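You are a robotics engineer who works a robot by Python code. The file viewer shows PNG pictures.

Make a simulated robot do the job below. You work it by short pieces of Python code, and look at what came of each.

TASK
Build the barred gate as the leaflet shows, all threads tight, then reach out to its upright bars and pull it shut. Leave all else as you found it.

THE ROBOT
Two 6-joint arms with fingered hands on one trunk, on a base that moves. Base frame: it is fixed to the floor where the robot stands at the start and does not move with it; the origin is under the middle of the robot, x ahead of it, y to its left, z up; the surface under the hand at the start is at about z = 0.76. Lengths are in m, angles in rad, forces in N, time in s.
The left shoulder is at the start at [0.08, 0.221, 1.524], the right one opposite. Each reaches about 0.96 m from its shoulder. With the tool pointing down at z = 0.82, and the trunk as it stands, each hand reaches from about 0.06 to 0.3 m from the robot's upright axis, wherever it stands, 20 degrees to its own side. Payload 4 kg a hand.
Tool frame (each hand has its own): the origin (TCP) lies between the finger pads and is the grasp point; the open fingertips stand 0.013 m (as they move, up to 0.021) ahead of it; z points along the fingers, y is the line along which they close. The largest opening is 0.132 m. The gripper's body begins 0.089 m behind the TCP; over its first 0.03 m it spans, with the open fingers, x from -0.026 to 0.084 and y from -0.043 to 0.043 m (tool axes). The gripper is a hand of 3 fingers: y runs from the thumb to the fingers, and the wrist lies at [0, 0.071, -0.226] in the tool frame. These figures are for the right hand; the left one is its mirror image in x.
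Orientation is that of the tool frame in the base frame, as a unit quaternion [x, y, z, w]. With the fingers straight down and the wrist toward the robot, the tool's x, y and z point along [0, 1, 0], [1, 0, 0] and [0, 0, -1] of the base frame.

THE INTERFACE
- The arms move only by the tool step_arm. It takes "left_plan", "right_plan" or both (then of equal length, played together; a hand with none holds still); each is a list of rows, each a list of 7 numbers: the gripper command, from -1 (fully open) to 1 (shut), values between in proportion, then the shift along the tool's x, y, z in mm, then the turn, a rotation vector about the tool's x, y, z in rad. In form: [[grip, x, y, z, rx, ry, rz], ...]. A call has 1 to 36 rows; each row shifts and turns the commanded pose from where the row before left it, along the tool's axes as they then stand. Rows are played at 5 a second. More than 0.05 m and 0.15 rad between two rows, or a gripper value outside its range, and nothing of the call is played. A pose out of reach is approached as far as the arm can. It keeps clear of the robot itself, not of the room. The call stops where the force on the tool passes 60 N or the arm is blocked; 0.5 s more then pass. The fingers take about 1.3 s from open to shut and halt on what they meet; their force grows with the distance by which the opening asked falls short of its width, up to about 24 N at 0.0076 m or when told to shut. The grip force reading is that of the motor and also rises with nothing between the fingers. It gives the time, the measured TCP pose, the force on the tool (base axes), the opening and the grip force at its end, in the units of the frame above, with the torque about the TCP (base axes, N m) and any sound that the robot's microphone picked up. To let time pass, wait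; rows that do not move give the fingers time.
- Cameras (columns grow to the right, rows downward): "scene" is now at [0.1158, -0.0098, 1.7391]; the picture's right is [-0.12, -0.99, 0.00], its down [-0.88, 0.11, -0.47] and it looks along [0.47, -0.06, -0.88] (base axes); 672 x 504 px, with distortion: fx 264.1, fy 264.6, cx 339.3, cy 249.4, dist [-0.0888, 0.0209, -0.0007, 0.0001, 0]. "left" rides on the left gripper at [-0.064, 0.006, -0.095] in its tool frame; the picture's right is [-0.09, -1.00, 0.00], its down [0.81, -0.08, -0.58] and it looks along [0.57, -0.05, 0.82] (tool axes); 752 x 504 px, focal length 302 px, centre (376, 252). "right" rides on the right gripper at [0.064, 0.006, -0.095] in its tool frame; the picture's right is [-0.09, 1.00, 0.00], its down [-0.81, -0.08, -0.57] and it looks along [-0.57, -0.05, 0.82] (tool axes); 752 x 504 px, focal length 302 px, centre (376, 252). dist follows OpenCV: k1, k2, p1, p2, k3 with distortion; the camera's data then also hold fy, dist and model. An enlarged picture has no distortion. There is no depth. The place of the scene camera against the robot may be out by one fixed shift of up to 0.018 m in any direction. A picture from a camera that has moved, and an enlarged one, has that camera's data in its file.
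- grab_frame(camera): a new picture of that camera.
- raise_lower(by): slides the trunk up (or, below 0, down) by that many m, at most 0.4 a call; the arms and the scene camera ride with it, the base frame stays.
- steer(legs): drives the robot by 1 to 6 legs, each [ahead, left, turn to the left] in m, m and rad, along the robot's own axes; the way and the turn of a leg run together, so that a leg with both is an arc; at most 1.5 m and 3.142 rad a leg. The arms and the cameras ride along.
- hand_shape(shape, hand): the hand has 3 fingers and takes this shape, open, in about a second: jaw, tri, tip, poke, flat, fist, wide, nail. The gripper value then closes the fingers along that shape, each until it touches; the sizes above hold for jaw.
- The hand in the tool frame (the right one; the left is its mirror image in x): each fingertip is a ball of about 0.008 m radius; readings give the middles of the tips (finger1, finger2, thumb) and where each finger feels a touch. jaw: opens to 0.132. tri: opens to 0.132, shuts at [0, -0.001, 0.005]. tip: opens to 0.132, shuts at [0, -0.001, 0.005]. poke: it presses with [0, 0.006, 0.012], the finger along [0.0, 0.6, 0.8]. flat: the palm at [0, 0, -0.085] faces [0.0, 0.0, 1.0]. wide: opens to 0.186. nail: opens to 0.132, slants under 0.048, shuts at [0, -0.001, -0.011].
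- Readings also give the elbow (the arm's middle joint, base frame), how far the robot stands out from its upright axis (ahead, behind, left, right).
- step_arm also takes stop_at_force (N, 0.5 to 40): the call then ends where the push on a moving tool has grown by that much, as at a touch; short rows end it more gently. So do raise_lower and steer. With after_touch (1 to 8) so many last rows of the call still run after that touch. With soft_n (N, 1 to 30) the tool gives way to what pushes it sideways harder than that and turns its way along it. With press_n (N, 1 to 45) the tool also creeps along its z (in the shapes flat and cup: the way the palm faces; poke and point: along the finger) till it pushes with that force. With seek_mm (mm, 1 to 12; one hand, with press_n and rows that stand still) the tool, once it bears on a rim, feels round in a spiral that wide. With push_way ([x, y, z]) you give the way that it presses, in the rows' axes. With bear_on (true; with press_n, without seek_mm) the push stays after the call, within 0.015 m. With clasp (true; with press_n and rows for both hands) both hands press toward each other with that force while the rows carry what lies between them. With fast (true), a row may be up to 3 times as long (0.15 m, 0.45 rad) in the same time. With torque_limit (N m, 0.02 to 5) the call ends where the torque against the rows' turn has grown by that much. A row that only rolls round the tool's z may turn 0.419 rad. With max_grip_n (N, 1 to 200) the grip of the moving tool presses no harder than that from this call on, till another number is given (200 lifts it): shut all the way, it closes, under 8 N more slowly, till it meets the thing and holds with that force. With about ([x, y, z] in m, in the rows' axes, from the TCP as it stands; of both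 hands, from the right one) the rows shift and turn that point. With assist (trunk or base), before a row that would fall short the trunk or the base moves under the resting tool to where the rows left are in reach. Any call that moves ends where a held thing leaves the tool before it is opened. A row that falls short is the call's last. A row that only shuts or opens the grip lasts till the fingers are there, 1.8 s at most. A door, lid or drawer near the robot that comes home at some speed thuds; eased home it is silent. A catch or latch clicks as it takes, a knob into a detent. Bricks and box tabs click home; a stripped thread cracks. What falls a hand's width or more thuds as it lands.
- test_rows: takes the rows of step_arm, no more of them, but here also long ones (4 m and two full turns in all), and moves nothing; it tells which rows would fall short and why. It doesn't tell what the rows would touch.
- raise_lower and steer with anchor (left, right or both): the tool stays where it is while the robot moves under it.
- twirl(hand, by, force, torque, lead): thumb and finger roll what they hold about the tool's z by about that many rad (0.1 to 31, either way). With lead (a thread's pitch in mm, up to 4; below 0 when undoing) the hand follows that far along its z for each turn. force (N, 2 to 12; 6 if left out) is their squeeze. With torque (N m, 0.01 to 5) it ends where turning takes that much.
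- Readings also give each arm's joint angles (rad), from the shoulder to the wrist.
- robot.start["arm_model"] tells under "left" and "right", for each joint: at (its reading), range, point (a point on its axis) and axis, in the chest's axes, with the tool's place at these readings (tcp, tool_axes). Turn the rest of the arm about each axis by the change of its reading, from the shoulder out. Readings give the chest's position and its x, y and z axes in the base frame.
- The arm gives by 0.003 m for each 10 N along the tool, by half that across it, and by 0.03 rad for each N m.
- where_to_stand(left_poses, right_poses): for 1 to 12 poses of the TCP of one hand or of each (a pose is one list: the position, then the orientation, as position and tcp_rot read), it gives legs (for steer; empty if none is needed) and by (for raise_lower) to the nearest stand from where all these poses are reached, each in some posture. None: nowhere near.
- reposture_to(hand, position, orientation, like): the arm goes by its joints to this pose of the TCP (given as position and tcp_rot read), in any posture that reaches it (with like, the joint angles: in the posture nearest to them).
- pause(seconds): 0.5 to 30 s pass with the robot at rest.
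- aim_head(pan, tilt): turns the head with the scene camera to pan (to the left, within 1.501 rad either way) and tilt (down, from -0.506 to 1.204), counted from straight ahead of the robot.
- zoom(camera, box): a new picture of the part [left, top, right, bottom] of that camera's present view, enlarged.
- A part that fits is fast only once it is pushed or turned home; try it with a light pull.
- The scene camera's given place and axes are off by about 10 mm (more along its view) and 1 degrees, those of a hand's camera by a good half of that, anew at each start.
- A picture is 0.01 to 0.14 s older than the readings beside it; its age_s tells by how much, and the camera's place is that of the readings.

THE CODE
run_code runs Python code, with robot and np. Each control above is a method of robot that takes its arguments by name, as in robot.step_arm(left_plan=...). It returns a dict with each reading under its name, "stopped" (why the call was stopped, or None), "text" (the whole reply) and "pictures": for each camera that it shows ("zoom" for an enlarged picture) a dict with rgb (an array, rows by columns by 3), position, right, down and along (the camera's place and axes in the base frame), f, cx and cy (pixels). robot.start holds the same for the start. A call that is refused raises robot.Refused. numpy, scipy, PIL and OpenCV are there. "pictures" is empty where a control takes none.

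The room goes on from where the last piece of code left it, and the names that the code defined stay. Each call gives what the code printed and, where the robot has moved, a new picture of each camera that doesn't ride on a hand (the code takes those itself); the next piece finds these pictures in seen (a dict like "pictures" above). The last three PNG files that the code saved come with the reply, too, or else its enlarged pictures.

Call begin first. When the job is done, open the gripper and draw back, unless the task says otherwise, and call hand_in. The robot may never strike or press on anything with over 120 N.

Request:
begin()

```text
The code runs in /workdir/runs/start0.
t: 0.0
left_position: [0.6016, 0.2205, 0.9053]
left_tcp_rot: [0.707, 0.708, 0.0, -0.001]
left_force: [0.1, 0.7, 0.4]
left_moment: [-0.02, 0.01, -0.01]
left_finger_gap: 0.1319
left_grasp_force: 0.1
left_shape: jaw
left_fingertips: [[-0.0117, 0.0742, 0.0051], [0.0125, 0.0737, 0.0045], [-0.0001, -0.0748, 0.0043]]
left_joint angles: [0.0, 0.684, 0.0, 0.625, 0.0, -2.005, 0.0]
left_elbow: [0.3455, 0.22, 1.2585]
right_position: [0.5978, -0.208, 0.9035]
right_tcp_rot: [0.707, 0.707, 0.0, -0.001]
right_force: [-0.5, 0.5, 0.3]
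right_moment: [-0.01, -0.02, 0.02]
right_finger_gap: 0.132
right_grasp_force: 0.0
right_shape: jaw
right_fingertips: [[0.0122, 0.0744, 0.0051], [-0.0123, 0.0743, 0.0051], [-0.0001, -0.0749, 0.0039]]
right_joint angles: [-0.021, 0.67, 0.0, 0.651, 0.016, -2.016, 0.023]
right_elbow: [0.3433, -0.2156, 1.2549]
trunk travel left (down, up): [-0.777, 0.063]
robot x, y, heading: [-0.0019, -0.0008, -0.005]
stands out: [0.726, 0.29, 0.293, 0.294]
chest position: [0.0061, 0.0, 1.5238]
chest axes: [[1.0, 0.0, -0.0036], [0.0, 1.0, 0.0], [0.0036, 0.0, 1.0]]
head pan, tilt: [-0.124, 1.079]
at 0 s; pictures: scene
```

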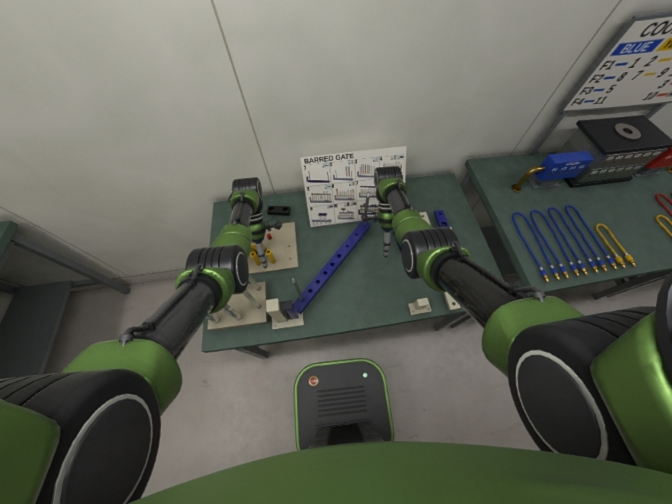

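```python
from PIL import Image
import numpy as np, json
def save(p,name):
    Image.fromarray(np.asarray(p['rgb']).astype('uint8')).save(name)
print(robot.start.keys())
print(robot.start['arm_model'])
r=robot.zoom(camera='scene',box=[295,140,415,230]); save(r['pictures']['zoom'],'z1.png')
print({k:(v if k!='rgb' else v.shape) for k,v in r['pictures']['zoom'].items()})
r=robot.grab_frame(camera='left'); save(r['pictures']['left'],'l.png')
r=robot.grab_frame(camera='right'); save(r['pictures']['right'],'r.png')
print(r['text'])
```

```text
dict_keys(['stopped', 'text', 't', 'left_position', 'left_tcp_rot', 'left_force', 'left_moment', 'left_finger_gap', 'left_grasp_force', 'left_shape', 'left_fingertips', 'left_joint angles', 'left_elbow', 'right_position', 'right_tcp_rot', 'right_force', 'right_moment', 'right_finger_gap', 'right_grasp_force', 'right_shape', 'right_fingertips', 'right_joint angles', 'right_elbow', 'trunk travel left (down, up)', 'robot x, y, heading', 'stands out', 'chest position', 'chest axes', 'head pan, tilt', 'pictures', 'arm_model'])
{'left': {'at': [0.0, 0.68452, 0.0, 0.62518, -0.00017, -2.00538, -0.00035], 'range': [[-1.8675, 1.8675], [-1.15192, 2.16421], [0.0, 0.0], [0.03491, 2.56563], [-2.86234, 2.86234], [-2.00713, 2.00713], [-3.00197, 3.00197]], 'point': [[0.0742, 0.2208, 0.104], [0.0745, 0.2208, 0.0004], [0.146, 0.2208, -0.0865], [0.342, 0.2208, -0.2652], [0.4382, 0.2208, -0.3297], [0.6631, 0.2208, -0.389], [0.6184, 0.2208, -0.4429]], 'axis': [[-0.0036, 0.0, 1.0], [0.0, -1.0, 0.0], [0.0, 0.0, 0.0], [0.0, -1.0, 0.0], [-0.967, 0.0, 0.2547], [-0.0001, -1.0, -0.0003], [0.6382, -0.0003, 0.7699]], 'slides': [False, False, False, False, False, False, False], 'tcp': [0.5937, 0.2208, -0.615], 'tool_axes': [[0.0004, 1.0, 0.0], [1.0, -0.0004, 0.006],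 [0.006, 0.0, -1.0]]}, 'right': {'at': [-0.02112, 0.67021, 0.0, 0.65083, 0.01501, -2.01673, 0.02269], 'range': [[-1.8675, 1.8675], [-1.15192, 2.16421], [0.0, 0.0], [0.03491, 2.56563], [-2.86234, 2.86234], [-2.00713, 2.00713], [-3.00197, 3.00197]], 'point': [[0.0742, -0.2209, 0.104], [0.0745, -0.2209, 0.0004], [0.1447, -0.2194, -0.0875], [0.3381, -0.2153, -0.269], [0.435, -0.2133, -0.3324], [0.6605, -0.2085, -0.3891], [0.6158, -0.2085, -0.443]], 'axis': [[0.0036, 0.0, -1.0], [0.0211, -0.9998, 0.0], [0.0, 0.0, 0.0], [0.0211, -0.9998, 0.0], [0.9696, 0.0205, -0.2437], [0.0174, -0.9997, -0.0146], [-0.6382, 0.0001, -0.7698]], 'slides': [False, False, False, False, False, False, False], 'tcp': [0.5911, -0.2085, -0.6152], 'tool_axes': [[0.0, 1.0, 0.0002], [1.0, 0.0, 0.0059], [0.0059, 0.0002, -1.0]]}}
{'position': array([ 0.1158, -0.0098,  1.7391]), 'right': array([-1.229e-01, -9.924e-01,  5.000e-04]), 'down': array([-0.8763,  0.1083, -0.4694]), 'along': array([ 0.4657, -0.0581, -0.883 ]), 'f': 1450.2, 'cx': 247.3, 'cy': 612.0, 'age_s': 0.043, 'rgb': (506, 672, 3)}
taken
at 0 s; pictures: z1.png, l.png, r.png
```

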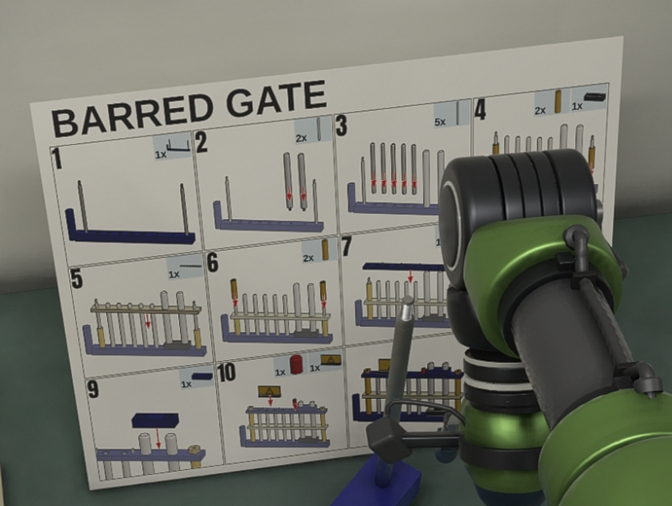

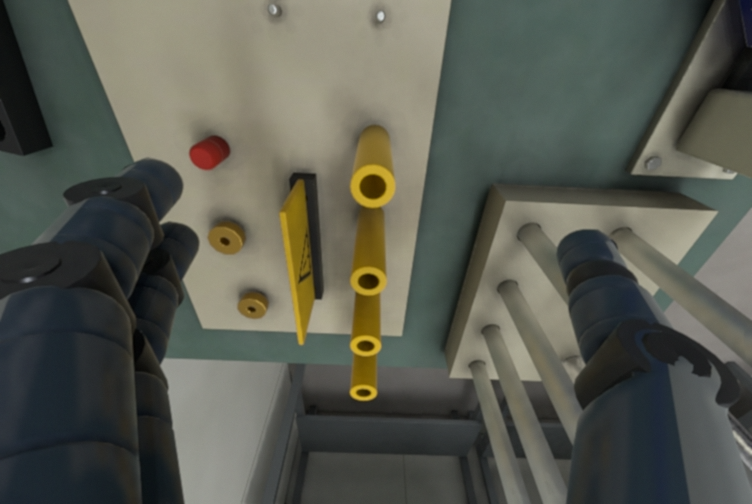

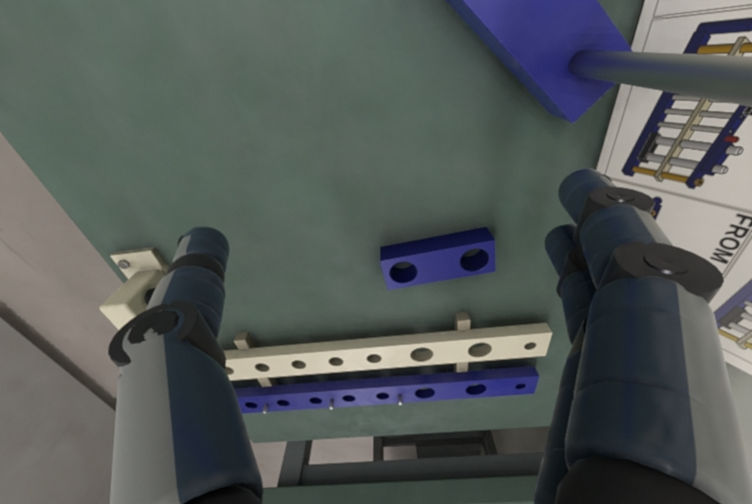

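```python
from scipy.spatial.transform import Rotation as R
import cv2, time
S={'last':robot.start}
def upd(r):
    if 'left_position' in r: S['last']=r
    return r
def pose(h):
    r=S['last']; return np.array(r[h+'_position'],float), R.from_quat(r[h+'_tcp_rot']).as_matrix()
def zoom(cam,box,name):
    r=robot.zoom(camera=cam,box=[int(b) for b in box]); p=r['pictures']['zoom']; save(p,name); return p
def grab(cam,name=None):
    r=robot.grab_frame(camera=cam); p=r['pictures'][cam]
    if name: save(p,name)
    return p
p=zoom('scene',[195,190,345,350],'z1.png')
p=zoom('scene',[340,170,490,330],'z2.png')
p=zoom('scene',[255,250,345,340],'z3.png')
```

```text
at 0 s; pictures: z1.png, z2.png, z3.png
```

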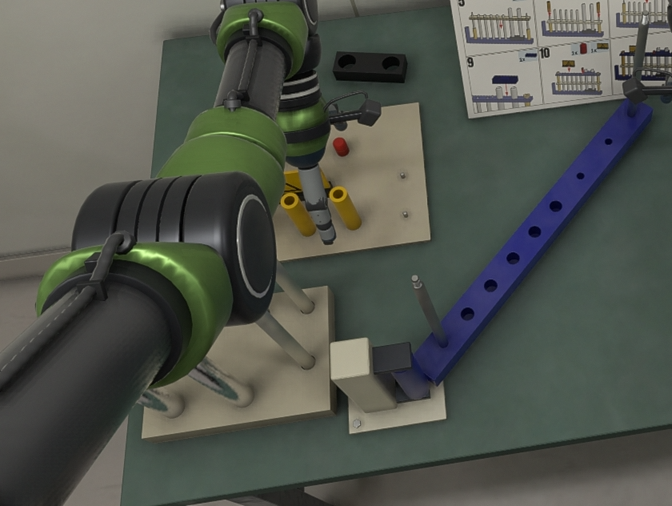

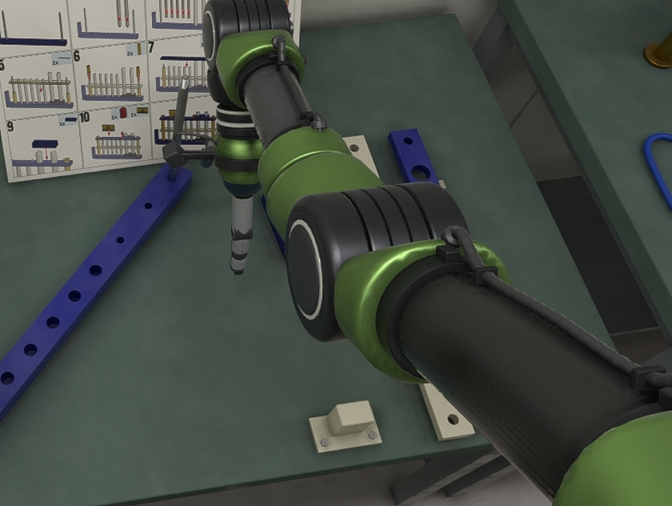

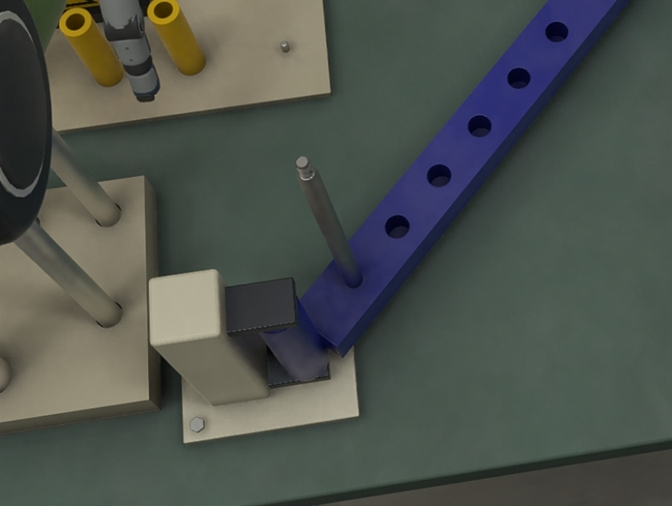

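```python
from scipy.optimize import least_squares
AM=robot.start['arm_model']
def chest(r=None):
    r=r or S['last']
    return np.array(r['chest position'],float), np.array(r['chest axes'],float).T
def fk_c(h,q,links=False):
    m=AM[h]; Rr=np.eye(3); t=np.zeros(3); pts=[]
    for i in range(7):
        a=np.array(m['axis'][i],float); p=np.array(m['point'][i],float)
        pts.append(Rr@p+t)
        n=np.linalg.norm(a)
        if n<0.5: continue
        Ri=R.from_rotvec(a/n*(q[i]-m['at'][i])).as_matrix()
        t=Rr@(p-Ri@p)+t; Rr=Rr@Ri
    P=Rr@np.array(m['tcp'])+t; M=Rr@np.array(m['tool_axes']).T
    if links: return P,M,pts
    return P,M
def fk(h,q,ch=None):
    cp,cR=ch or chest(); P,M=fk_c(h,q); return cR@P+cp, cR@M
for h in ['left','right']:
    print(fk(h,S['last'][h+'_joint angles']), pose(h))
def rows_to(P0,M0,P1,M1,g,step=0.03,astep=0.12,n=None):
    rv=R.from_matrix(M0.T@M1).as_rotvec()
    if n is None: n=max(1,int(np.ceil(max(np.linalg.norm(P1-P0)/step,np.linalg.norm(rv)/astep)-1e-9)))
    rows=[];M=M0.copy();d=(P1-P0)/n; dR=R.from_rotvec(rv/n).as_matrix()
    for i in range(n):
        rows.append([float(g)]+[float(v) for v in (M.T@d*1000)]+[float(v) for v in rv/n]); M=M@dR
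    return rows
def Rx(a): return R.from_rotvec([a,0,0]).as_matrix()
def Ry(a): return R.from_rotvec([0,a,0]).as_matrix()
def Rz(a): return R.from_rotvec([0,0,a]).as_matrix()
MD=np.array([[0,1,0],[1,0,0],[0,0,-1.]])
np.set_printoptions(precision=4,suppress=True,linewidth=160)
pl={}
for h in ['left','right']:
    P,M=pose(h)
    pl[h+'_plan']=rows_to(P,M,P+[0,0,0.2],Ry(-0.5)@MD,-1,n=8)
print(robot.test_rows(**pl)['text'])
```

```text
(array([0.59728758, 0.22079162, 0.90632216]), array([[ 8.75237489e-05,  1.00002239e+00,  2.08006148e-03],
       [ 1.00000007e+00, -8.76464743e-05,  6.08264400e-05],
       [ 5.86079486e-05,  2.08005631e-03, -1.00002231e+00]])) (array([0.6016, 0.2205, 0.9053]), array([[-0.00141243,  0.999998  , -0.00141442],
       [ 0.999998  ,  0.00141442,  0.00141243],
       [ 0.00141442, -0.00141243, -0.999998  ]]))
(array([ 0.59507642, -0.20835396,  0.90635716]), array([[ 6.14130511e-04,  1.00001929e+00,  2.96976855e-03],
       [ 9.99999359e-01, -6.15841757e-04,  9.70508625e-04],
       [ 9.72325908e-04,  2.96917165e-03, -1.00001902e+00]])) (array([ 0.5978, -0.208 ,  0.9035]), array([[ 1.00030109e-06,  9.99999000e-01, -1.41442574e-03],
       [ 9.99999000e-01,  1.00030109e-06,  1.41442574e-03],
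       [ 1.41442574e-03, -1.41442574e-03, -9.99997999e-01]]))
left hand would fall short: row 1, 2, 3, 4, 5, 6, 7, 8 (row 1: joint 5 at its end (1 is at the shoulder); short by 0.022 m and 0.052 rad; no clear posture reaches the last pose from here; it does with the tool turned by [0.332, -0.367, 0.175] rad about the base axes; with assist the robot looks for a place from which the rows are in reach)
right hand would fall short: row 1, 2, 3, 4, 5, 6, 7, 8 (row 1: joint 5 at its end (1 is at the shoulder); short by 0.024 m and 0.052 rad; no clear posture reaches the last pose from here; it does with the base 0.0 m ahead and 0.45 to the left; it does with the tool turned by [0.332, -0.367, 0.175] rad about the base axes; with assist the robot looks for a place from which the rows are in reach)
left fingertips at the last pose, as now bent (base frame): [[0.665, 0.209, 1.137], [0.665, 0.233, 1.137], [0.534, 0.221, 1.067]]
right fingertips at the last pose, as now bent (base frame): [[0.663, -0.196, 1.137], [0.663, -0.22, 1.137], [0.532, -0.208, 1.066]]
at 0 s; pictures: scene
```

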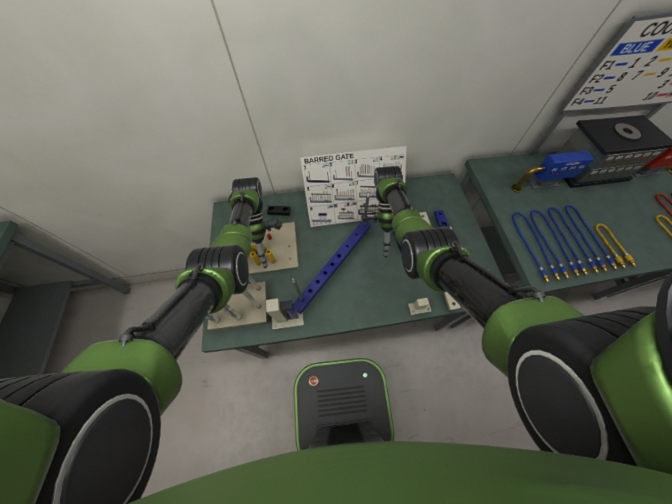

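```python
IDX=[0,1,3,4,5,6]
def ik(h,P,M,q0,ch=None,margin=0.0):
    ch=ch or chest(); rg=np.array(AM[h]['range'])[IDX]
    lo=rg[:,0]+margin; hi=rg[:,1]-margin
    def full(x):
        q=np.zeros(7); q[IDX]=x; return q
    def f(x):
        p,m=fk(h,full(x),ch)
        return np.r_[p-P,0.3*R.from_matrix(M.T@m).as_rotvec()]
    x0=np.clip(np.array(q0,float)[IDX],lo+1e-4,hi-1e-4)
    s=least_squares(f,x0,bounds=(lo,hi),xtol=1e-8,ftol=1e-8,max_nfev=60)
    return full(s.x),np.linalg.norm(s.fun)
t0=time.time()
for h in ['left']:
    q=S['last'][h+'_joint angles']
    for dz in [0.05,0.1,0.15,0.2]:
        for tilt in [0.2,0.4,0.6,0.8,1.0,1.2]:
            qq,e=ik(h,np.array([0.6,0.22,0.905+dz]),Ry(-tilt)@MD,q)
            print(dz,tilt,qq,round(e,4))
print(time.time()-t0)
```

```text
0.05 0.2 [-0.0014  0.4934  0.      1.0536  0.0009 -2.0071  0.0017] 0.0327
0.05 0.4 [-0.0016  0.3158  0.      1.3955  0.0006 -2.0071  0.0018] 0.0011
0.05 0.6 [-0.0017  0.1864  0.      1.5493  0.0003 -1.8338  0.0018] 0.0
0.05 0.8 [-0.0019  0.0668  0.      1.6455 -0.0001 -1.6104  0.002 ] 0.0
0.05 1.0 [-0.0021 -0.0375  0.      1.686  -0.0005 -1.3465  0.0022] 0.0
0.05 1.2 [-0.0023 -0.118   0.      1.6701 -0.0012 -1.0502  0.0028] 0.0
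0.1 0.2 [-0.0015  0.5122  0.      1.0886  0.0009 -2.0071  0.0019] 0.0709
0.1 0.4 [-0.0016  0.2963  0.      1.4936  0.0006 -2.0071  0.0019] 0.0357
0.1 0.6 [-0.0017  0.2032  0.      1.6737  0.0003 -1.9749  0.0019] 0.0
0.1 0.8 [-0.0019  0.0804  0.      1.7754 -0.0001 -1.7539  0.0019] 0.0
0.1 1.0 [-0.0021 -0.0323  0.      1.8258 -0.0005 -1.4917  0.0021] 0.0
0.1 1.2 [-0.0023 -0.1255  0.      1.8231 -0.0011 -1.1957  0.0026] 0.0
0.15 0.2 [-0.0014  1.0612  0.      0.2444  0.0009 -2.0071  0.0016] 0.1021
0.15 0.4 [-0.0016  0.2742  0.      1.5998  0.0006 -2.0071  0.0019] 0.0687
0.15 0.6 [-0.0017  0.1992  0.      1.7709  0.0003 -2.0071  0.0019] 0.0239
0.15 0.8 [-0.0019  0.1128  0.      1.8858 -0.0001 -1.8967  0.0019] 0.0
0.15 1.0 [-0.0021 -0.0077  0.      1.947  -0.0005 -1.6374  0.0021] 0.0
0.15 1.2 [-0.0023 -0.1136  0.      1.9574 -0.001  -1.3419  0.0024] 0.0
0.2 0.2 [-0.0014  1.2375  0.      0.0349  0.0008 -2.0047  0.0016] 0.1135
0.2 0.4 [-0.0016  0.2546  0.      1.7055  0.0006 -2.0071  0.002 ] 0.1003
0.2 0.6 [-0.0017  0.1896  0.      1.8608  0.0003 -2.0071  0.0019] 0.0541
0.2 0.8 [-0.0019  0.1502  0.      1.9765 -0.0001 -2.0071  0.0019] 0.0066
0.2 1.0 [-0.0021  0.0366  0.      2.0507 -0.0005 -1.7853  0.002 ] 0.0
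0.2 1.2 [-0.0023 -0.0816  0.      2.0749 -0.001  -1.4914  0.0022] 0.0
1.2373130321502686
at 0 s; pictures: none, as the robot has not moved
```

```python
def ray(p,u,v):
    f=p['f']; fy=p.get('fy',f)
    if p.get('dist') is not None:
        K=np.array([[f,0,p['cx']],[0,fy,p['cy']],[0,0,1.]])
        xy=cv2.undistortPointsIter(np.array([[[u,v]]],float),K,np.array(p['dist'],float),None,None,(3,50,1e-9))[0,0]
    else: xy=[(u-p['cx'])/f,(v-p['cy'])/fy]
    d=np.array(p['along'])+xy[0]*np.array(p['right'])+xy[1]*np.array(p['down'])
    return np.array(p['position'],float),d/np.linalg.norm(d)
def onz(p,u,v,z):
    o,d=ray(p,u,v); return o+d*(z-o[2])/d[2]
def proj(p,X):
    X=np.array(X,float)-np.array(p['position']); c=np.array([X@p['right'],X@p['down'],X@p['along']])
    x,y=c[0]/c[2],c[1]/c[2]
    if p.get('dist') is not None:
        k1,k2,p1,p2,k3=p['dist']; r2=x*x+y*y; k=1+k1*r2+k2*r2**2+k3*r2**3
        x,y=x*k+2*p1*x*y+p2*(r2+2*x*x),y*k+p1*(r2+2*y*y)+2*p2*x*y
    return np.array([p['cx']+p['f']*x,p['cy']+p.get('fy',p['f'])*y])
def tri(obs):
    A=np.zeros((3,3));b=np.zeros(3);rs=[]
    for p,u,v in obs:
        o,d=ray(p,u,v); Q=np.eye(3)-np.outer(d,d); A+=Q;b+=Q@o; rs.append((o,Q))
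    X=np.linalg.solve(A,b); return X,np.array([np.linalg.norm(Q@(X-o)) for o,Q in rs])
def height(p,base,top,z0):
    B=onz(p,*base,z0); o,d=ray(p,*top); t=((B-o)[:2]@d[:2])/(d[:2]@d[:2]); return B,(o+t*d)
za=zoom('scene',[255,250,345,340],'z3.png')
print('post1',height(za,(353,282),(303,162),0.79))
print('hinge',height(za,(205,405),(160,345),0.765))
zb=zoom('scene',[295,140,415,230],'z1.png')
print('post2',height(zb,(383,480),(409,299),0.79))
print('leaflet',onz(zb,90,490,0.76),height(zb,(90,490),(30,102),0.76))
sc=seen['scene']
for n,uv in dict(fl=(202,351),fr=(470,313),bl=(213,203),br=(453,172)).items(): print(n,onz(sc,*uv,0.76))
pl_=grab('left');pr_=grab('right')
print({k:v for k,v in pl_.items() if k!='rgb'})
for uv in [(372,186),(368,280),(365,345),(363,393)]: print(onz(pl_,*uv,0.84))
for uv in [(530,232),(508,288),(490,330),(477,367),(622,237)]: print(onz(pl_,*uv,0.79))
```

```text
post1 (array([0.4188, 0.0897, 0.79  ]), array([0.4188, 0.0898, 1.0072]))
hinge (array([0.3556, 0.1939, 0.765 ]), array([0.3587, 0.1901, 0.9044]))
post2 (array([ 0.719 , -0.1915,  0.79  ]), array([ 0.7192, -0.1906,  1.0035]))
leaflet [0.7574 0.0371 0.76  ] (array([0.7574, 0.0371, 0.76  ]), array([0.7577, 0.0327, 1.1574]))
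fl [0.2828 0.4663 0.76  ]
fr [ 0.2988 -0.535   0.76  ]
bl [0.9524 0.4901 0.76  ]
br [ 1.0044 -0.7059  0.76  ]
{'position': array([0.6056, 0.1598, 1.0004]), 'right': array([-0.9956, -0.0933,  0.0003]), 'down': array([-0.0762,  0.815 ,  0.5745]), 'along': array([-0.0539,  0.5719, -0.8185]), 'f': 301.5, 'cx': 376.0, 'cy': 252.0, 'age_s': 0.042}
[0.6015 0.2269 0.84  ]
[0.5984 0.2961 0.84  ]
[0.5953 0.3666 0.84  ]
[0.592 0.439 0.84 ]
[0.4687 0.2753 0.79  ]
[0.4656 0.3361 0.79  ]
[0.4642 0.3946 0.79  ]
[0.4594 0.4588 0.79  ]
[0.3913 0.2729 0.79  ]
at 0 s; pictures: z3.png, z1.png
```

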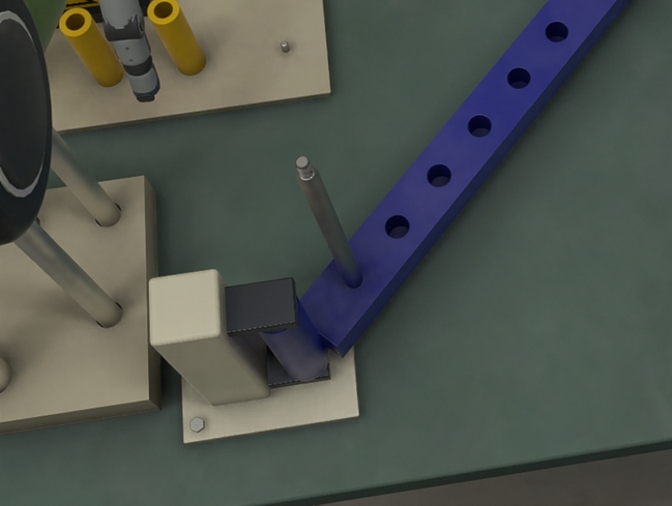

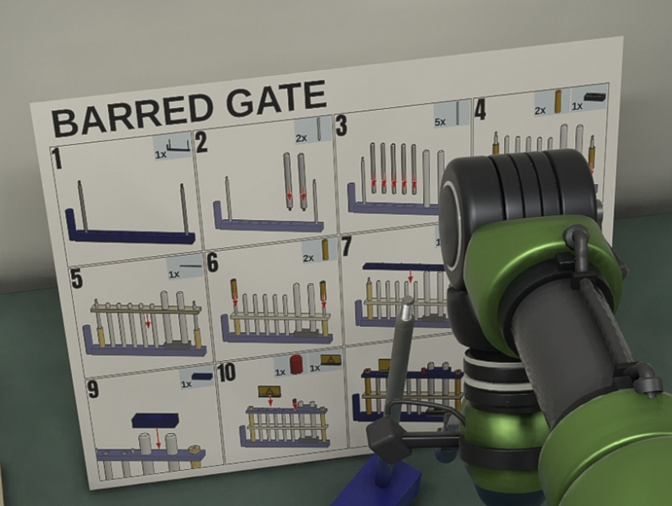

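```python
cp,cR=chest(); ch=(cp+[0,0,0.06],cR)
for sgn in [1,-1]:
    q=S['last']['left_joint angles']
    for yaw,dz in [(0.3,0),(0.6,0),(0.9,0),(1.2,0),(1.57,0),(1.57,0.05),(1.57,0.1),(1.57,0.15),(2.0,0.15),(2.5,0.15),(2.9,0.15)]:
        q,e=ik('left',np.array([0.6,0.22,0.965+dz]),Rz(sgn*yaw)@MD,q,ch)
        print(sgn*yaw,dz,q,round(e,4))
```

```text
0.3 0 [ 0.0343  0.6899  0.      0.6095  0.1846 -1.9738  0.2787] 0.0
0.6 0 [ 0.0677  0.6422  0.      0.696   0.3577 -1.9416  0.5585] 0.0
0.9 0 [ 0.0967  0.5781  0.      0.8083  0.5061 -1.8737  0.8349] 0.0
1.2 0 [ 0.1191  0.5065  0.      0.9287  0.6169 -1.7682  1.101 ] 0.0
1.57 0 [ 0.134   0.4162  0.      1.0731  0.6909 -1.5945  1.4153] 0.0
1.57 0.05 [ 0.134   0.3977  0.      1.2479  0.6994 -1.7146  1.5157] 0.0
1.57 0.1 [ 0.134   0.403   0.      1.3853  0.718  -1.8231  1.6103] 0.0
1.57 0.15 [ 0.134   0.4274  0.      1.4952  0.746  -1.923   1.7043] 0.0
2.0 0.15 [ 0.1291  0.3483  0.      1.6164  0.6669 -1.6895  2.0478] 0.0
2.5 0.15 [ 0.0896  0.2731  0.      1.7261  0.4471 -1.4535  2.4835] 0.0
2.9 0.15 [ 0.0358  0.2389  0.      1.7741  0.1821 -1.3377  2.8844] 0.0
-0.3 0 [-0.0369  0.6903  0.      0.6089 -0.1826 -1.974  -0.2757] 0.0
-0.6 0 [-0.0704  0.6428  0.      0.6949 -0.3558 -1.942  -0.5555] 0.0
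-0.9 0 [-0.0995  0.5789  0.      0.8071 -0.5045 -1.8746 -0.832 ] 0.0
-1.2 0 [-0.1219  0.5073  0.      0.9275 -0.6158 -1.7694 -1.0982] 0.0
-1.57 0 [-0.1369  0.417   0.      1.0719 -0.6903 -1.596  -1.4126] 0.0
-1.57 0.05 [-0.1369  0.3984  0.      1.2469 -0.6989 -1.7162 -1.513 ] 0.0
-1.57 0.1 [-0.1369  0.4036  0.      1.3844 -0.7177 -1.8247 -1.6077] 0.0
-1.57 0.15 [-0.1369  0.428   0.      1.4943 -0.7459 -1.9246 -1.7017] 0.0
-2.0 0.15 [-0.1322  0.3488  0.      1.6156 -0.6675 -1.6911 -2.0452] 0.0
-2.5 0.15 [-0.093   0.2735  0.      1.7256 -0.4485 -1.4547 -2.4805] 0.0
-2.9 0.15 [-0.0393  0.2391  0.      1.7739 -0.184  -1.3382 -2.8811] 0.0
at 0 s; pictures: none, as the robot has not moved
```

```python
G={'left':-1.0,'right':-1.0}
def show(r,hs=('left','right')):
    print('t',r.get('t'),'stopped',r['stopped'])
    for h in hs:
        print(' ',h,np.array(r[h+'_position']),'F',r[h+'_force'],'M',r[h+'_moment'],'gap',r[h+'_finger_gap'],'gf',r[h+'_grasp_force'],'q',np.round(r[h+'_joint angles'],2))
    std=('t:','left_','right_','trunk travel','robot x','stands out','chest ','head pan')
    ex=[l for l in r['text'].split('\n') if not l.startswith(std)]
    if ex: print('  >>',' | '.join(ex))
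def step(**kw):
    r=robot.step_arm(**kw); upd(r)
    for h in ['left','right']:
        if h+'_plan' in kw: G[h]=kw[h+'_plan'][-1][0]
    return r
def move2(tl=None,tr=None,gl=None,gr=None,step_=0.03,astep=0.12,**kw):
    T={'left':(tl,gl),'right':(tr,gr)}; n=0
    for h,(t,g) in T.items():
        if t is not None:
            P,M=pose(h); n=max(n,len(rows_to(P,M,np.array(t[0],float),t[1],0,step_,astep)))
    pl={}
    for h,(t,g) in T.items():
        if t is not None:
            P,M=pose(h); pl[h+'_plan']=rows_to(P,M,np.array(t[0],float),t[1],G[h] if g is None else g,n=n)
    for i in range(0,n,36):
        r=step(**{k:v[i:i+36] for k,v in pl.items()},**kw)
        if r['stopped']: break
    return r
r=upd(robot.raise_lower(by=0.06)); show(r)
r=step(left_plan=[[0.6,0,0,0,0,0,0]],right_plan=[[0.6,0,0,0,0,0,0]]); show(r)
Pl,_=pose('left');Pr,_=pose('right')
r=move2((Pl+[0,0,0.03],Rz(1.57)@MD),(Pr+[-0.01,0,0.03],Rz(-1.57)@MD)); show(r)
r=move2((Pl+[0,0,0.14],Rz(1.9)@MD),(Pr+[-0.01,0,0.14],Rz(-1.9)@MD)); show(r)
```

```text
t 1.4 stopped None
  left [0.6007 0.2208 0.9639] F [0.2, 0.5, -0.3] M [0.0, -0.01, 0.03] gap 0.1319 gf 0.1 q [ 0.    0.68  0.    0.62  0.   -2.01  0.  ]
  right [ 0.5982 -0.2089  0.964 ] F [0.1, 0.4, -0.5] M [-0.04, 0.03, -0.01] gap 0.132 gf 0.1 q [-0.02  0.67  0.    0.65  0.02 -2.02  0.02]
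t 4.8 stopped None
  left [0.5978 0.2215 0.9672] F [1.0, -0.5, 0.2] M [0.02, -0.02, 0.0] gap 0.027 gf 0.0 q [ 0.    0.67  0.    0.66  0.   -2.03 -0.  ]
  right [ 0.5976 -0.2079  0.9666] F [0.1, 0.5, -0.2] M [0.01, 0.01, 0.0] gap 0.0249 gf 0.0 q [-0.02  0.66  0.    0.66  0.02 -2.02  0.02]
  >> left joints allow a turn about the tool's z of: [2.967, -2.967] | right joints allow a turn about the tool's z of: [2.967, -2.967]
t 5.7 stopped None
  left [0.5983 0.221  0.9672] F [-0.4, 0.2, 0.8] M [-0.02, -0.03, -0.01] gap 0.027 gf 0.1 q [ 0.01  0.67  0.    0.65  0.07 -2.02  0.1 ]
  right [ 0.5979 -0.2081  0.9668] F [-0.4, -0.2, 0.1] M [-0.03, 0.04, 0.0] gap 0.0249 gf 0.1 q [-0.02  0.67  0.    0.66  0.05 -2.02  0.08]
  >> right hand out of reach, approached as far as the arm can: row 1 (row 1: joint 5 at its end (1 is at the shoulder); short by 0.003 m and 0.052 rad) | left joints allow a turn about the tool's z of: [0.0, -2.793] | right joints allow a turn about the tool's z of: [2.967, -3.142]
t 6.4 stopped None
  left [0.5985 0.2208 0.9672] F [0.2, 0.9, 0.0] M [-0.04, 0.05, -0.01] gap 0.027 gf 0.1 q [ 0.01  0.67  0.    0.65  0.07 -2.02  0.1 ]
  right [ 0.5973 -0.2103  0.9661] F [-0.5, 0.2, 0.2] M [-0.02, 0.0, -0.02] gap 0.0249 gf 0.0 q [-0.01  0.67  0.    0.65  0.06 -2.02  0.09]
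  >> left hand out of reach, approached as far as the arm can: row 1 (row 1: joint 5 at its end (1 is at the shoulder); short by 0.01 m and 0.105 rad) | right hand out of reach, approached as far as the arm can: row 1 (row 1: joint 5 at its end (1 is at the shoulder); short by 0.008 m and 0.087 rad) | left joints allow a turn about the tool's z of: [3.142, -2.793] | right joints allow a turn about the tool's z of: [2.793, -3.142]
at 6 s; pictures: scene
```

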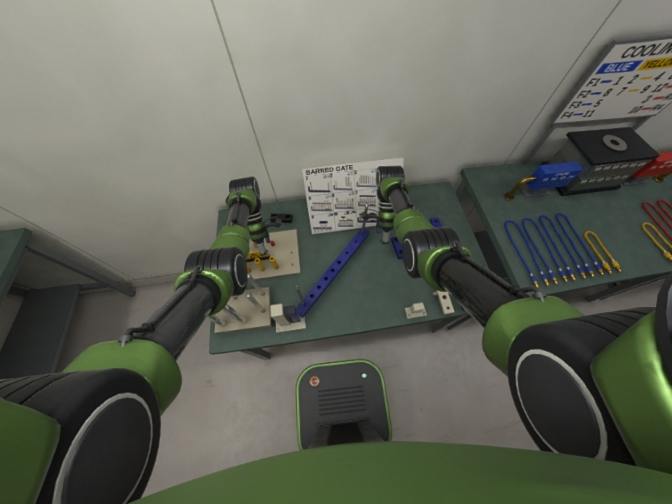

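```python
def bad(r): return bool(r['stopped']) or 'out of reach' in r['text']
Pl,Ml=pose('left');Pr,Mr=pose('right')
r=move2((Pl+[0.005,0,-0.025],Ml),(Pr+[0.003,0,-0.025],Mr)); show(r)
if not bad(r):
    r=move2((Pl+[0,0,-0.015],Rz(0.8)@MD),(Pr+[0,0,-0.015],Rz(-0.8)@MD)); show(r)
if not bad(r):
    r=move2((Pl+[0,0,0.03],Rz(1.57)@MD),(Pr+[-0.01,0,0.03],Rz(-1.57)@MD)); show(r)
if not bad(r):
    r=move2((Pl+[0,0,0.14],Rz(1.9)@MD),(Pr+[-0.01,0,0.14],Rz(-1.9)@MD)); show(r)
```

```text
t 7.6 stopped None
  left [0.6047 0.2201 0.9433] F [-0.4, 0.3, -0.4] M [0.02, -0.01, 0.01] gap 0.0271 gf 0.0 q [ 0.01  0.9   0.    0.13  0.06 -1.73  0.08]
  right [ 0.6017 -0.209   0.9405] F [0.1, 0.7, -1.0] M [-0.03, -0.02, -0.02] gap 0.0249 gf 0.1 q [-0.01  0.91  0.    0.11  0.06 -1.71  0.08]
  >> left joints allow a turn about the tool's z of: [0.524, -0.175] | right joints allow a turn about the tool's z of: [0.349, -0.524]
t 9.6 stopped None
  left [0.5949 0.2218 0.9536] F [-0.1, 0.2, -0.1] M [0.01, -0.01, 0.04] gap 0.0271 gf 0.0 q [ 0.09  0.57  0.    0.79  0.46 -1.89  0.74]
  right [ 0.5956 -0.2094  0.9517] F [-0.5, 0.5, 0.9] M [-0.05, -0.03, 0.0] gap 0.0249 gf 0.1 q [ 0.07  0.58  0.    0.78  0.46 -1.87  0.75]
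  >> left joints allow a turn about the tool's z of: [3.84, -2.094] | right joints allow a turn about the tool's z of: [2.094, -3.84]
t 12.4 stopped None
  left [0.5992 0.2199 0.997 ] F [0.0, 0.4, -0.7] M [0.0, 0.02, -0.01] gap 0.0271 gf 0.1 q [ 0.13  0.39  0.    1.22  0.69 -1.68  1.48]
  right [ 0.5864 -0.2106  0.9965] F [-0.5, 0.6, -0.2] M [0.0, 0.02, 0.01] gap 0.0249 gf 0.1 q [ 0.12  0.35  0.    1.27  0.7  -1.68  1.5 ]
  >> left joints allow a turn about the tool's z of: [0.698, -1.396] | right joints allow a turn about the tool's z of: [1.396, -0.698]
t 14.4 stopped None
  left [0.5993 0.2221 1.1074] F [0.1, -0.8, -0.3] M [-0.01, 0.01, 0.0] gap 0.0271 gf 0.0 q [ 0.14  0.35  0.    1.6   0.69 -1.74  1.96]
  right [ 0.5882 -0.2101  1.1052] F [0.0, -0.1, -0.5] M [-0.01, 0.0, 0.01] gap 0.0249 gf 0.1 q [ 0.12  0.32  0.    1.64  0.69 -1.73  1.98]
  >> left joints allow a turn about the tool's z of: [0.524, -1.047] | right joints allow a turn about the tool's z of: [1.047, -0.524]
at 14 s; pictures: scene
```

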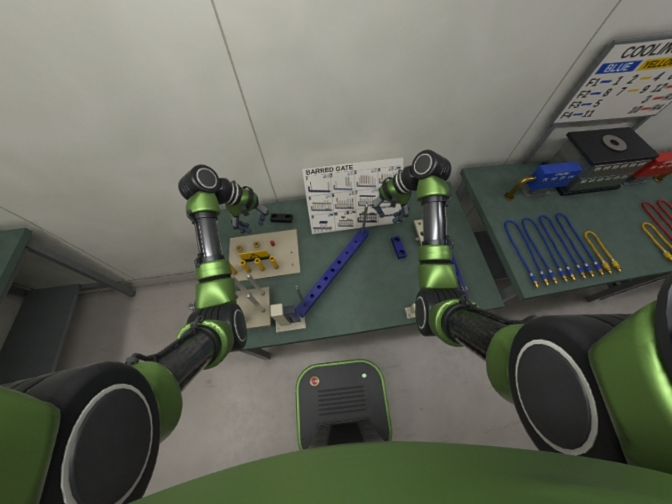

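```python
r=move2((np.array([0.40,0.62,1.13]),Rz(2.9)@MD),(np.array([0.40,-0.64,1.13]),Rz(-2.9)@MD)); show(r)
r=upd(robot.aim_head(pan=-0.1,tilt=0.95))
sc=grab('scene','s.png')
print(proj(sc,[0.76,0.04,0.76]),proj(sc,[0.9,-0.35,1.0]))
```

```text
t 18.3 stopped None
  left [0.3982 0.6188 1.1282] F [0.7, 0.0, -0.1] M [0.02, -0.01, 0.0] gap 0.0271 gf 0.0 q [ 1.03  0.34  0.    1.68  0.67 -1.73  2.08]
  right [ 0.4015 -0.6393  1.1307] F [-0.2, 0.5, 0.4] M [-0.01, -0.02, 0.03] gap 0.0249 gf 0.1 q [ 1.05  0.38  0.    1.61  0.68 -1.73  2.05]
  >> left joints allow a turn about the tool's z of: [0.524, -0.873] | right joints allow a turn about the tool's z of: [1.047, -0.524]
[315.2384 271.1601] [400.5341 206.6098]
at 19 s; pictures: scene, s.png
```

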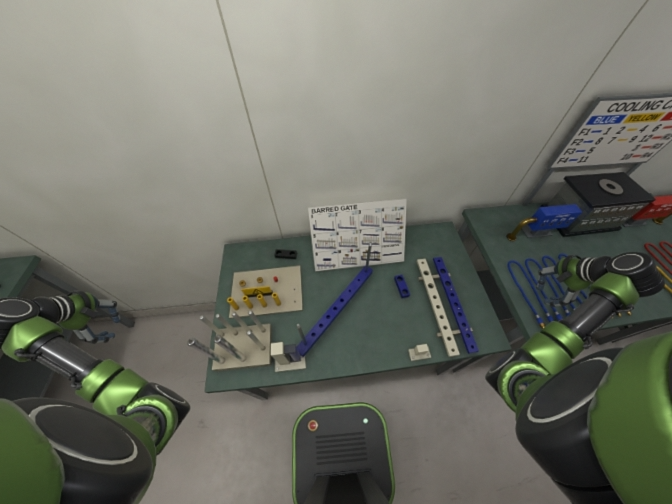

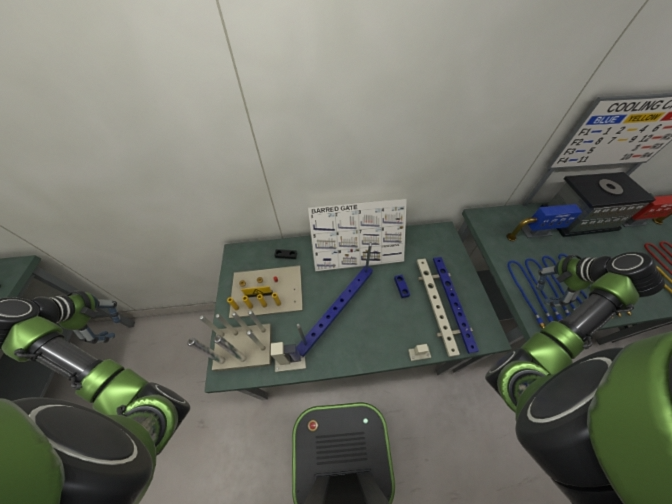

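```python
z1=zoom('scene',[305,195,411,275],'z1.png')
z2=zoom('scene',[180,245,320,375],'z2.png')
z3=zoom('scene',[365,245,495,365],'z3.png')
```

```text
at 19 s; pictures: z1.png, z2.png, z3.png
```

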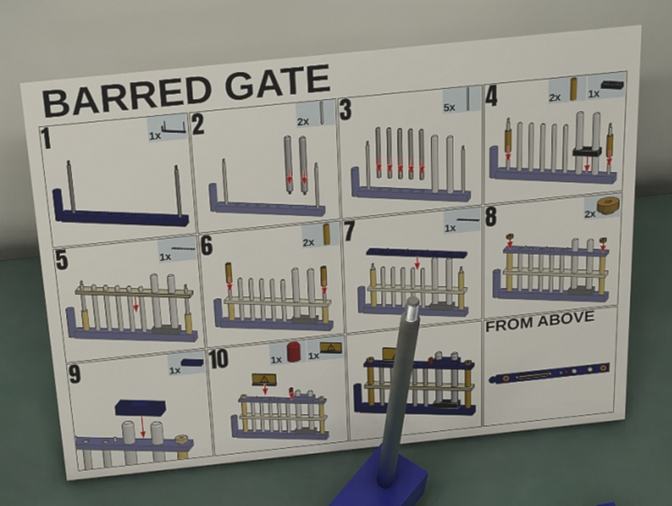

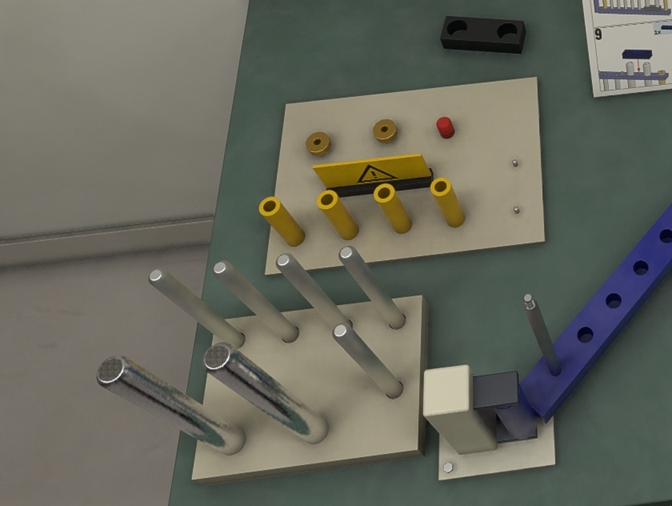

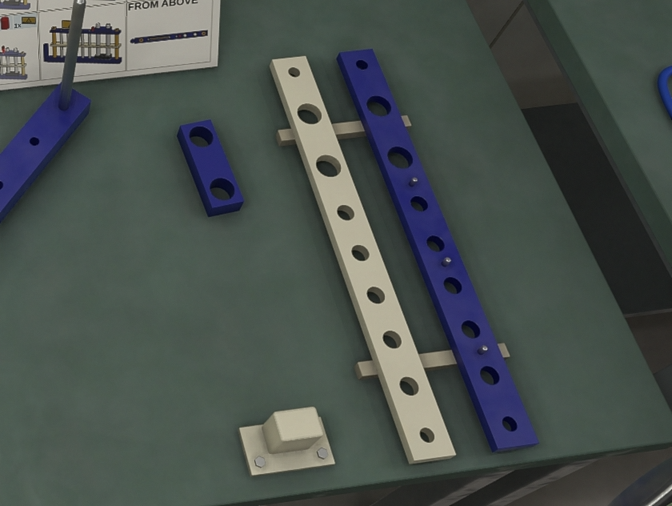

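```python
CAM={'left':dict(p=np.array([-0.064,0.006,-0.095]),a=np.array([0.57,-0.05,0.82])),'right':dict(p=np.array([0.064,0.006,-0.095]),a=np.array([-0.57,-0.05,0.82]))}
# exact mounts from picture data
for h in ['left','right']:
    p=grab(h); P,M=pose(h)
    CAM[h]=dict(p=M.T@(p['position']-P),r=M.T@p['right'],d=M.T@p['down'],a=M.T@p['along'])
    print(CAM[h])
# right hand with camera on the robot's side looking forward: yaw +90deg
q=S['last']['right_joint angles']
for yaw in [1.57,2.0,2.5,-2.9]:
  for tilt in [0,0.3,0.6]:
    M=Ry(-tilt)@Rz(yaw)@MD
    qq,e=ik('right',np.array([0.6,-0.15,1.12]),M,[0,0.3,0,1.6,-0.6*np.sign(yaw),-1.7,-yaw])
    print(yaw,tilt,qq,round(e,4),M@CAM['right']['a'],M@CAM['right']['p'])
```

```text
{'p': array([-0.0644,  0.0086, -0.0944]), 'r': array([-0.0966, -0.9953,  0.0006]), 'd': array([ 0.8131, -0.0791, -0.5767]), 'a': array([ 0.574 , -0.0552,  0.817 ])}
{'p': array([ 0.0637,  0.0084, -0.0954]), 'r': array([-0.0915,  0.9958, -0.0023]), 'd': array([-0.8151, -0.0762, -0.5744]), 'a': array([-0.5721, -0.0507,  0.8186])}
1.57 0 [-0.2641  0.4747  0.      1.4312 -0.7486 -1.9956 -1.5961] 0.0 [ 0.5721 -0.0512 -0.8186] [-0.0637  0.0084  0.0954]
1.57 0.3 [-0.3006  0.2986  0.      1.6707 -0.7827 -1.8359 -1.4279] 0.0 [ 0.7885 -0.0512 -0.613 ] [-0.0891  0.0084  0.0723]
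1.57 0.6 [-0.3436  0.13    0.      1.8105 -0.8504 -1.6233 -1.1944] 0.0 [ 0.9344 -0.0512 -0.3526] [-0.1065  0.0084  0.0427]
2.0 0 [-0.267   0.3939  0.      1.5587 -0.7022 -1.7626 -1.941 ] 0.0 [ 0.5413  0.192  -0.8186] [-0.0614 -0.0189  0.0954]
2.0 0.3 [-0.3055  0.2186  0.      1.7566 -0.7784 -1.5682 -1.7595] 0.0 [ 0.7591  0.192  -0.6221] [-0.0869 -0.0189  0.073 ]
2.0 0.6 [-0.3491  0.0547  0.      1.8524 -0.9172 -1.3379 -1.4908] 0.0 [ 0.909  0.192 -0.37 ] [-0.1046 -0.0189  0.044 ]
2.5 0 [-0.2376  0.3119  0.      1.682  -0.5186 -1.5132 -2.3619] 0.0 [ 0.383   0.428  -0.8186] [-0.0448 -0.0461  0.0954]
2.5 0.3 [-0.2739  0.1331  0.      1.8445 -0.6353 -1.2571 -2.1904] 0.0 [ 0.6078  0.428  -0.6688] [-0.071  -0.0461  0.0779]
2.5 0.6 [-0.3136 -0.0279  0.      1.9001 -0.8676 -0.9725 -1.8873] 0.0 [ 0.7783  0.428  -0.4593] [-0.0909 -0.0461  0.0534]
-2.9 0 [-0.1082  0.2552  0.      1.7617  0.0998 -1.3259  3.002 ] 0.0059 [-0.0876  0.5676 -0.8186] [ 0.0071 -0.0639  0.0954]
-2.9 0.3 [-0.1354  0.0709  0.      1.9104  0.0505 -0.9928  3.002 ] 0.0003 [ 0.1582  0.5676 -0.8079] [-0.0214 -0.0639  0.0932]
-2.9 0.6 [-0.1568 -0.0932  0.      1.9483  0.0075 -0.5699  2.9931] 0.0 [ 0.3899  0.5676 -0.7251] [-0.048  -0.0639  0.0828]
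at 19 s; pictures: none, as the robot has not moved
```

```python
def curq(h): return np.array(S['last'][h+'_joint angles'],float)
def look_q(h,C,T,q0=None,ch=None,w=0.01):
    C=np.array(C,float);T=np.array(T,float); a=(T-C)/np.linalg.norm(T-C); ch=ch or chest()
    q0=curq(h) if q0 is None else np.array(q0,float); rg=np.array(AM[h]['range'])[IDX]; lo=rg[:,0]+0.12;hi=rg[:,1]-0.12
    def full(x):
        q=np.zeros(7); q[IDX]=x; return q
    def f(x):
        p,m=fk(h,full(x),ch); return np.r_[p+m@CAM[h]['p']-C,0.3*(m@CAM[h]['a']-a),w*(x-q0[IDX])*0.3]
    s=least_squares(f,np.clip(q0[IDX],lo+1e-3,hi-1e-3),bounds=(lo,hi))
    return full(s.x),np.linalg.norm(s.fun[:6])
def jrows(h,q1,g=None,q0=None,n=None):
    q0=curq(h) if q0 is None else q0; g=G[h] if g is None else g
    nn=n or 2
    while True:
        ps=[fk(h,q0+(q1-q0)*i/nn) for i in range(nn+1)]; rows=[]
        for (P0,M0),(P1,M1) in zip(ps[:-1],ps[1:]):
            rows.append([g]+list(M0.T@(P1-P0)*1000)+list(R.from_matrix(M0.T@M1).as_rotvec()))
        a=np.array(rows)
        if n or (np.linalg.norm(a[:,1:4],axis=1).max()<40 and np.linalg.norm(a[:,4:],axis=1).max()<0.13): break
        nn+=1
    return [[float(v) for v in x] for x in rows],np.array([p for p,m in ps])
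def jmove(h,q1,g=None,dry=False,**kw):
    rows,ps=jrows(h,np.array(q1,float),g)
    print('path n',len(rows),'min',ps.min(0),'max',ps.max(0))
    if dry: return
    for i in range(0,len(rows),36):
        r=step(**{h+'_plan':rows[i:i+36]},**kw)
        if bad(r): break
    return r
q,e=look_q('right',[0.53,-0.2,1.2],[0.82,-0.16,0.86]); print(q,e,fk('right',q)); jmove('right',q,dry=True)
```

```text
[-0.1918 -0.1957  0.      1.7698  0.4302 -0.0184  1.7923] 9.857348749794326e-05 (array([ 0.607 , -0.1896,  1.1152]), array([[ 0.1291, -0.5146,  0.8477],
       [-0.5926, -0.7254, -0.3502],
       [ 0.7951, -0.4571, -0.3986]]))
path n 18 min [ 0.3965 -0.6392  1.0764] max [ 0.6353 -0.1896  1.1324]
at 19 s; pictures: none, as the robot has not moved
```

```python
def look_all(h,C,T,ch=None,seeds=None):
    C=np.array(C,float);T=np.array(T,float); a=(T-C)/np.linalg.norm(T-C); out=[]
    ca=CAM[h]['a']/np.linalg.norm(CAM[h]['a']); 
    M0=R.align_vectors([a],[ca])[0].as_matrix()
    for roll in np.arange(0,6.28,0.3927):
        M=R.from_rotvec(a*roll).as_matrix()@M0; P=C-M@CAM[h]['p']
        for s in (seeds or [[0,0.3,0,1.6,0.5,-1.4,2.0],[0,0.3,0,1.6,-0.5,-1.4,-2.0]]):
            q,e=ik(h,P,M,s,ch,0.08)
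            if e<1e-3: out.append((q,P,M)); break
    return out
for q,P,M in look_all('right',[0.53,-0.2,1.2],[0.82,-0.16,0.86]): print(q,P,M[:,2])
```

```text
[-0.3181  0.2277  0.      1.6562 -0.976  -1.427  -2.0487] [ 0.6045 -0.1932  1.1126] [ 0.2134 -0.2915 -0.9325]
[-0.237   0.3156  0.      1.6148  2.3287  1.6588  1.2652] [ 0.6035 -0.193   1.1118] [ 0.1211 -0.095  -0.9881]
[-0.1385  0.3733  0.      1.5805  2.5327  1.849   1.4728] [ 0.6026 -0.1922  1.1111] [ 0.0909  0.1271 -0.9877]
[ 0.2941  0.1402  0.      1.6248  0.809  -1.8178 -0.25  ] [ 0.6031 -0.1865  1.1122] [ 0.7044  0.5784 -0.4113]
[ 0.3013  0.0223  0.      1.6668  1.0233 -1.5806 -0.0262] [ 0.6041 -0.1863  1.1131] [ 0.8448  0.4374 -0.3082]
[ 0.2519 -0.091   0.      1.7077  1.2023 -1.2667  0.1645] [ 0.6051 -0.1865  1.1139] [ 0.9371  0.2409 -0.2526]
[ 0.1345 -0.1781  0.      1.7416  1.3572 -0.8737  0.3341] [ 0.6061 -0.1873  1.1146] [ 0.9673  0.0189 -0.253 ]
[-0.0375 -0.2151  0.      1.7632  1.485  -0.4184  0.5008] [ 0.6067 -0.1884  1.115 ] [ 0.9308 -0.195  -0.3093]
[-0.211  -0.1894  0.      1.7695 -1.1503 -0.0519 -2.8794] [ 0.607  -0.1897  1.1151] [ 0.8331 -0.368  -0.4129]
[-0.3305 -0.1103  0.      1.7593 -1.3228 -0.4749 -2.4624] [ 0.6069 -0.1911  1.1149] [ 0.6892 -0.4739 -0.5481]
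[-0.3799 -0.0003  0.      1.7342 -1.2226 -0.8415 -2.3275] [ 0.6063 -0.1922  1.1143] [ 0.5209 -0.4965 -0.6944]
[-0.3704  0.1182  0.      1.698  -1.1088 -1.1558 -2.1952] [ 0.6055 -0.193   1.1135] [ 0.3538 -0.4325 -0.8293]
at 19 s; pictures: none, as the robot has not moved
```

```python
q=np.array([0.3013,0.0223,0,1.6668,1.0233,-1.5806,-0.0262])
jmove('right',q,dry=True)
r=jmove('right',q,g=-1); show(r)
p=grab('right','r.png')
```

```text
path n 21 min [ 0.3965 -0.6392  1.092 ] max [ 0.6158 -0.1863  1.1324]
path n 21 min [ 0.3965 -0.6392  1.092 ] max [ 0.6158 -0.1863  1.1324]
t 24.9 stopped None
  left [0.3985 0.6194 1.1273] F [0.5, 0.3, 0.2] M [-0.05, -0.02, 0.02] gap 0.0271 gf 0.1 q [ 1.03  0.33  0.    1.68  0.67 -1.73  2.08]
  right [ 0.609  -0.1879  1.11  ] F [0.9, 0.6, 0.1] M [0.03, -0.01, -0.03] gap 0.1314 gf 0.0 q [ 0.3   0.02  0.    1.67  1.02 -1.58 -0.02]
  >> right joints allow a turn about the tool's z of: [2.793, -2.793]
at 25 s; pictures: scene, r.png
```

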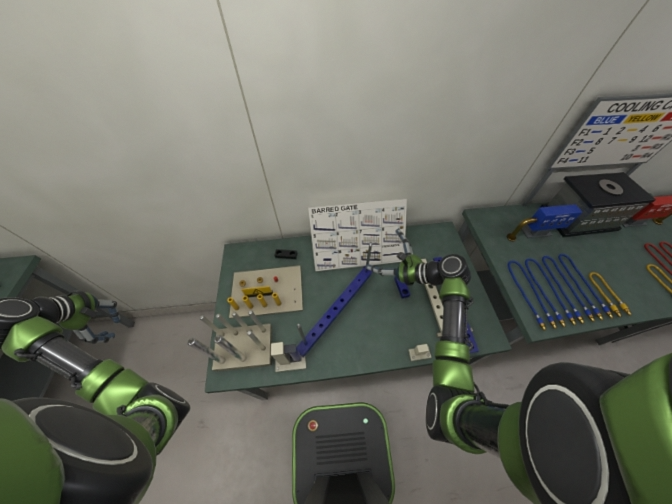

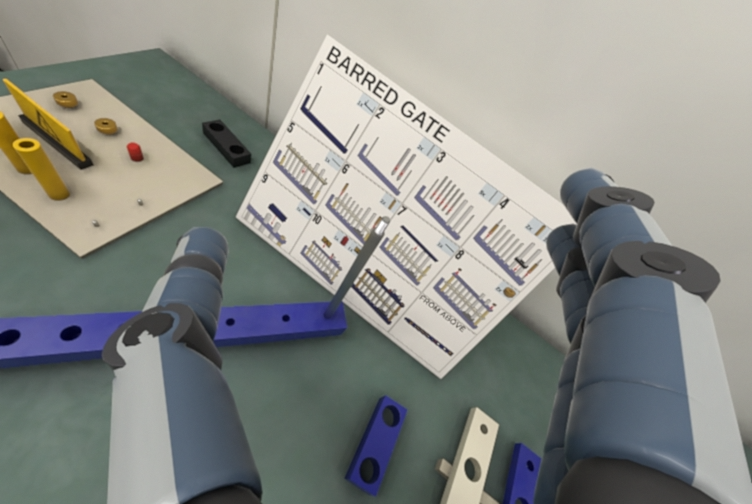

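```python
H=cv2.getPerspectiveTransform(np.float32([[0,0],[1,0],[1,1],[0,1]]),np.float32([[327,35],[590,232],[441,378],[236,216]]))
def panel(u0,v0,u1,v1,W=700):
    c=cv2.perspectiveTransform(np.float32([[[u0,v0],[u1,v0],[u1,v1],[u0,v1]]]),H)[0]
    b=[c[:,0].min()-2,c[:,1].min()-2,c[:,0].max()+2,c[:,1].max()+2]
    z=zoom('right',b,'tmp.png')
    cz=np.float32([proj(z,ray(p,*x)[0]+ray(p,*x)[1]) for x in c])
    Hh=int(W*(v1-v0)/(u1-u0)*0.7)
    return cv2.warpPerspective(z['rgb'],cv2.getPerspectiveTransform(cz,np.float32([[0,0],[W,0],[W,Hh],[0,Hh]])),(W,Hh),flags=cv2.INTER_CUBIC)
import os
for j,(v0,v1) in enumerate([(0.1,0.43),(0.39,0.72),(0.67,1.0)]):
    ims=[panel(u0,v0,u0+0.27,v1,520) for u0 in [0.0,0.245,0.485,0.73]]
    Image.fromarray(np.vstack([np.hstack(ims[:2]),np.hstack(ims[2:])])).save(f'row{j}.png')
os.remove('tmp.png')
```

```text
at 25 s; pictures: row0.png, row1.png, row2.png
```

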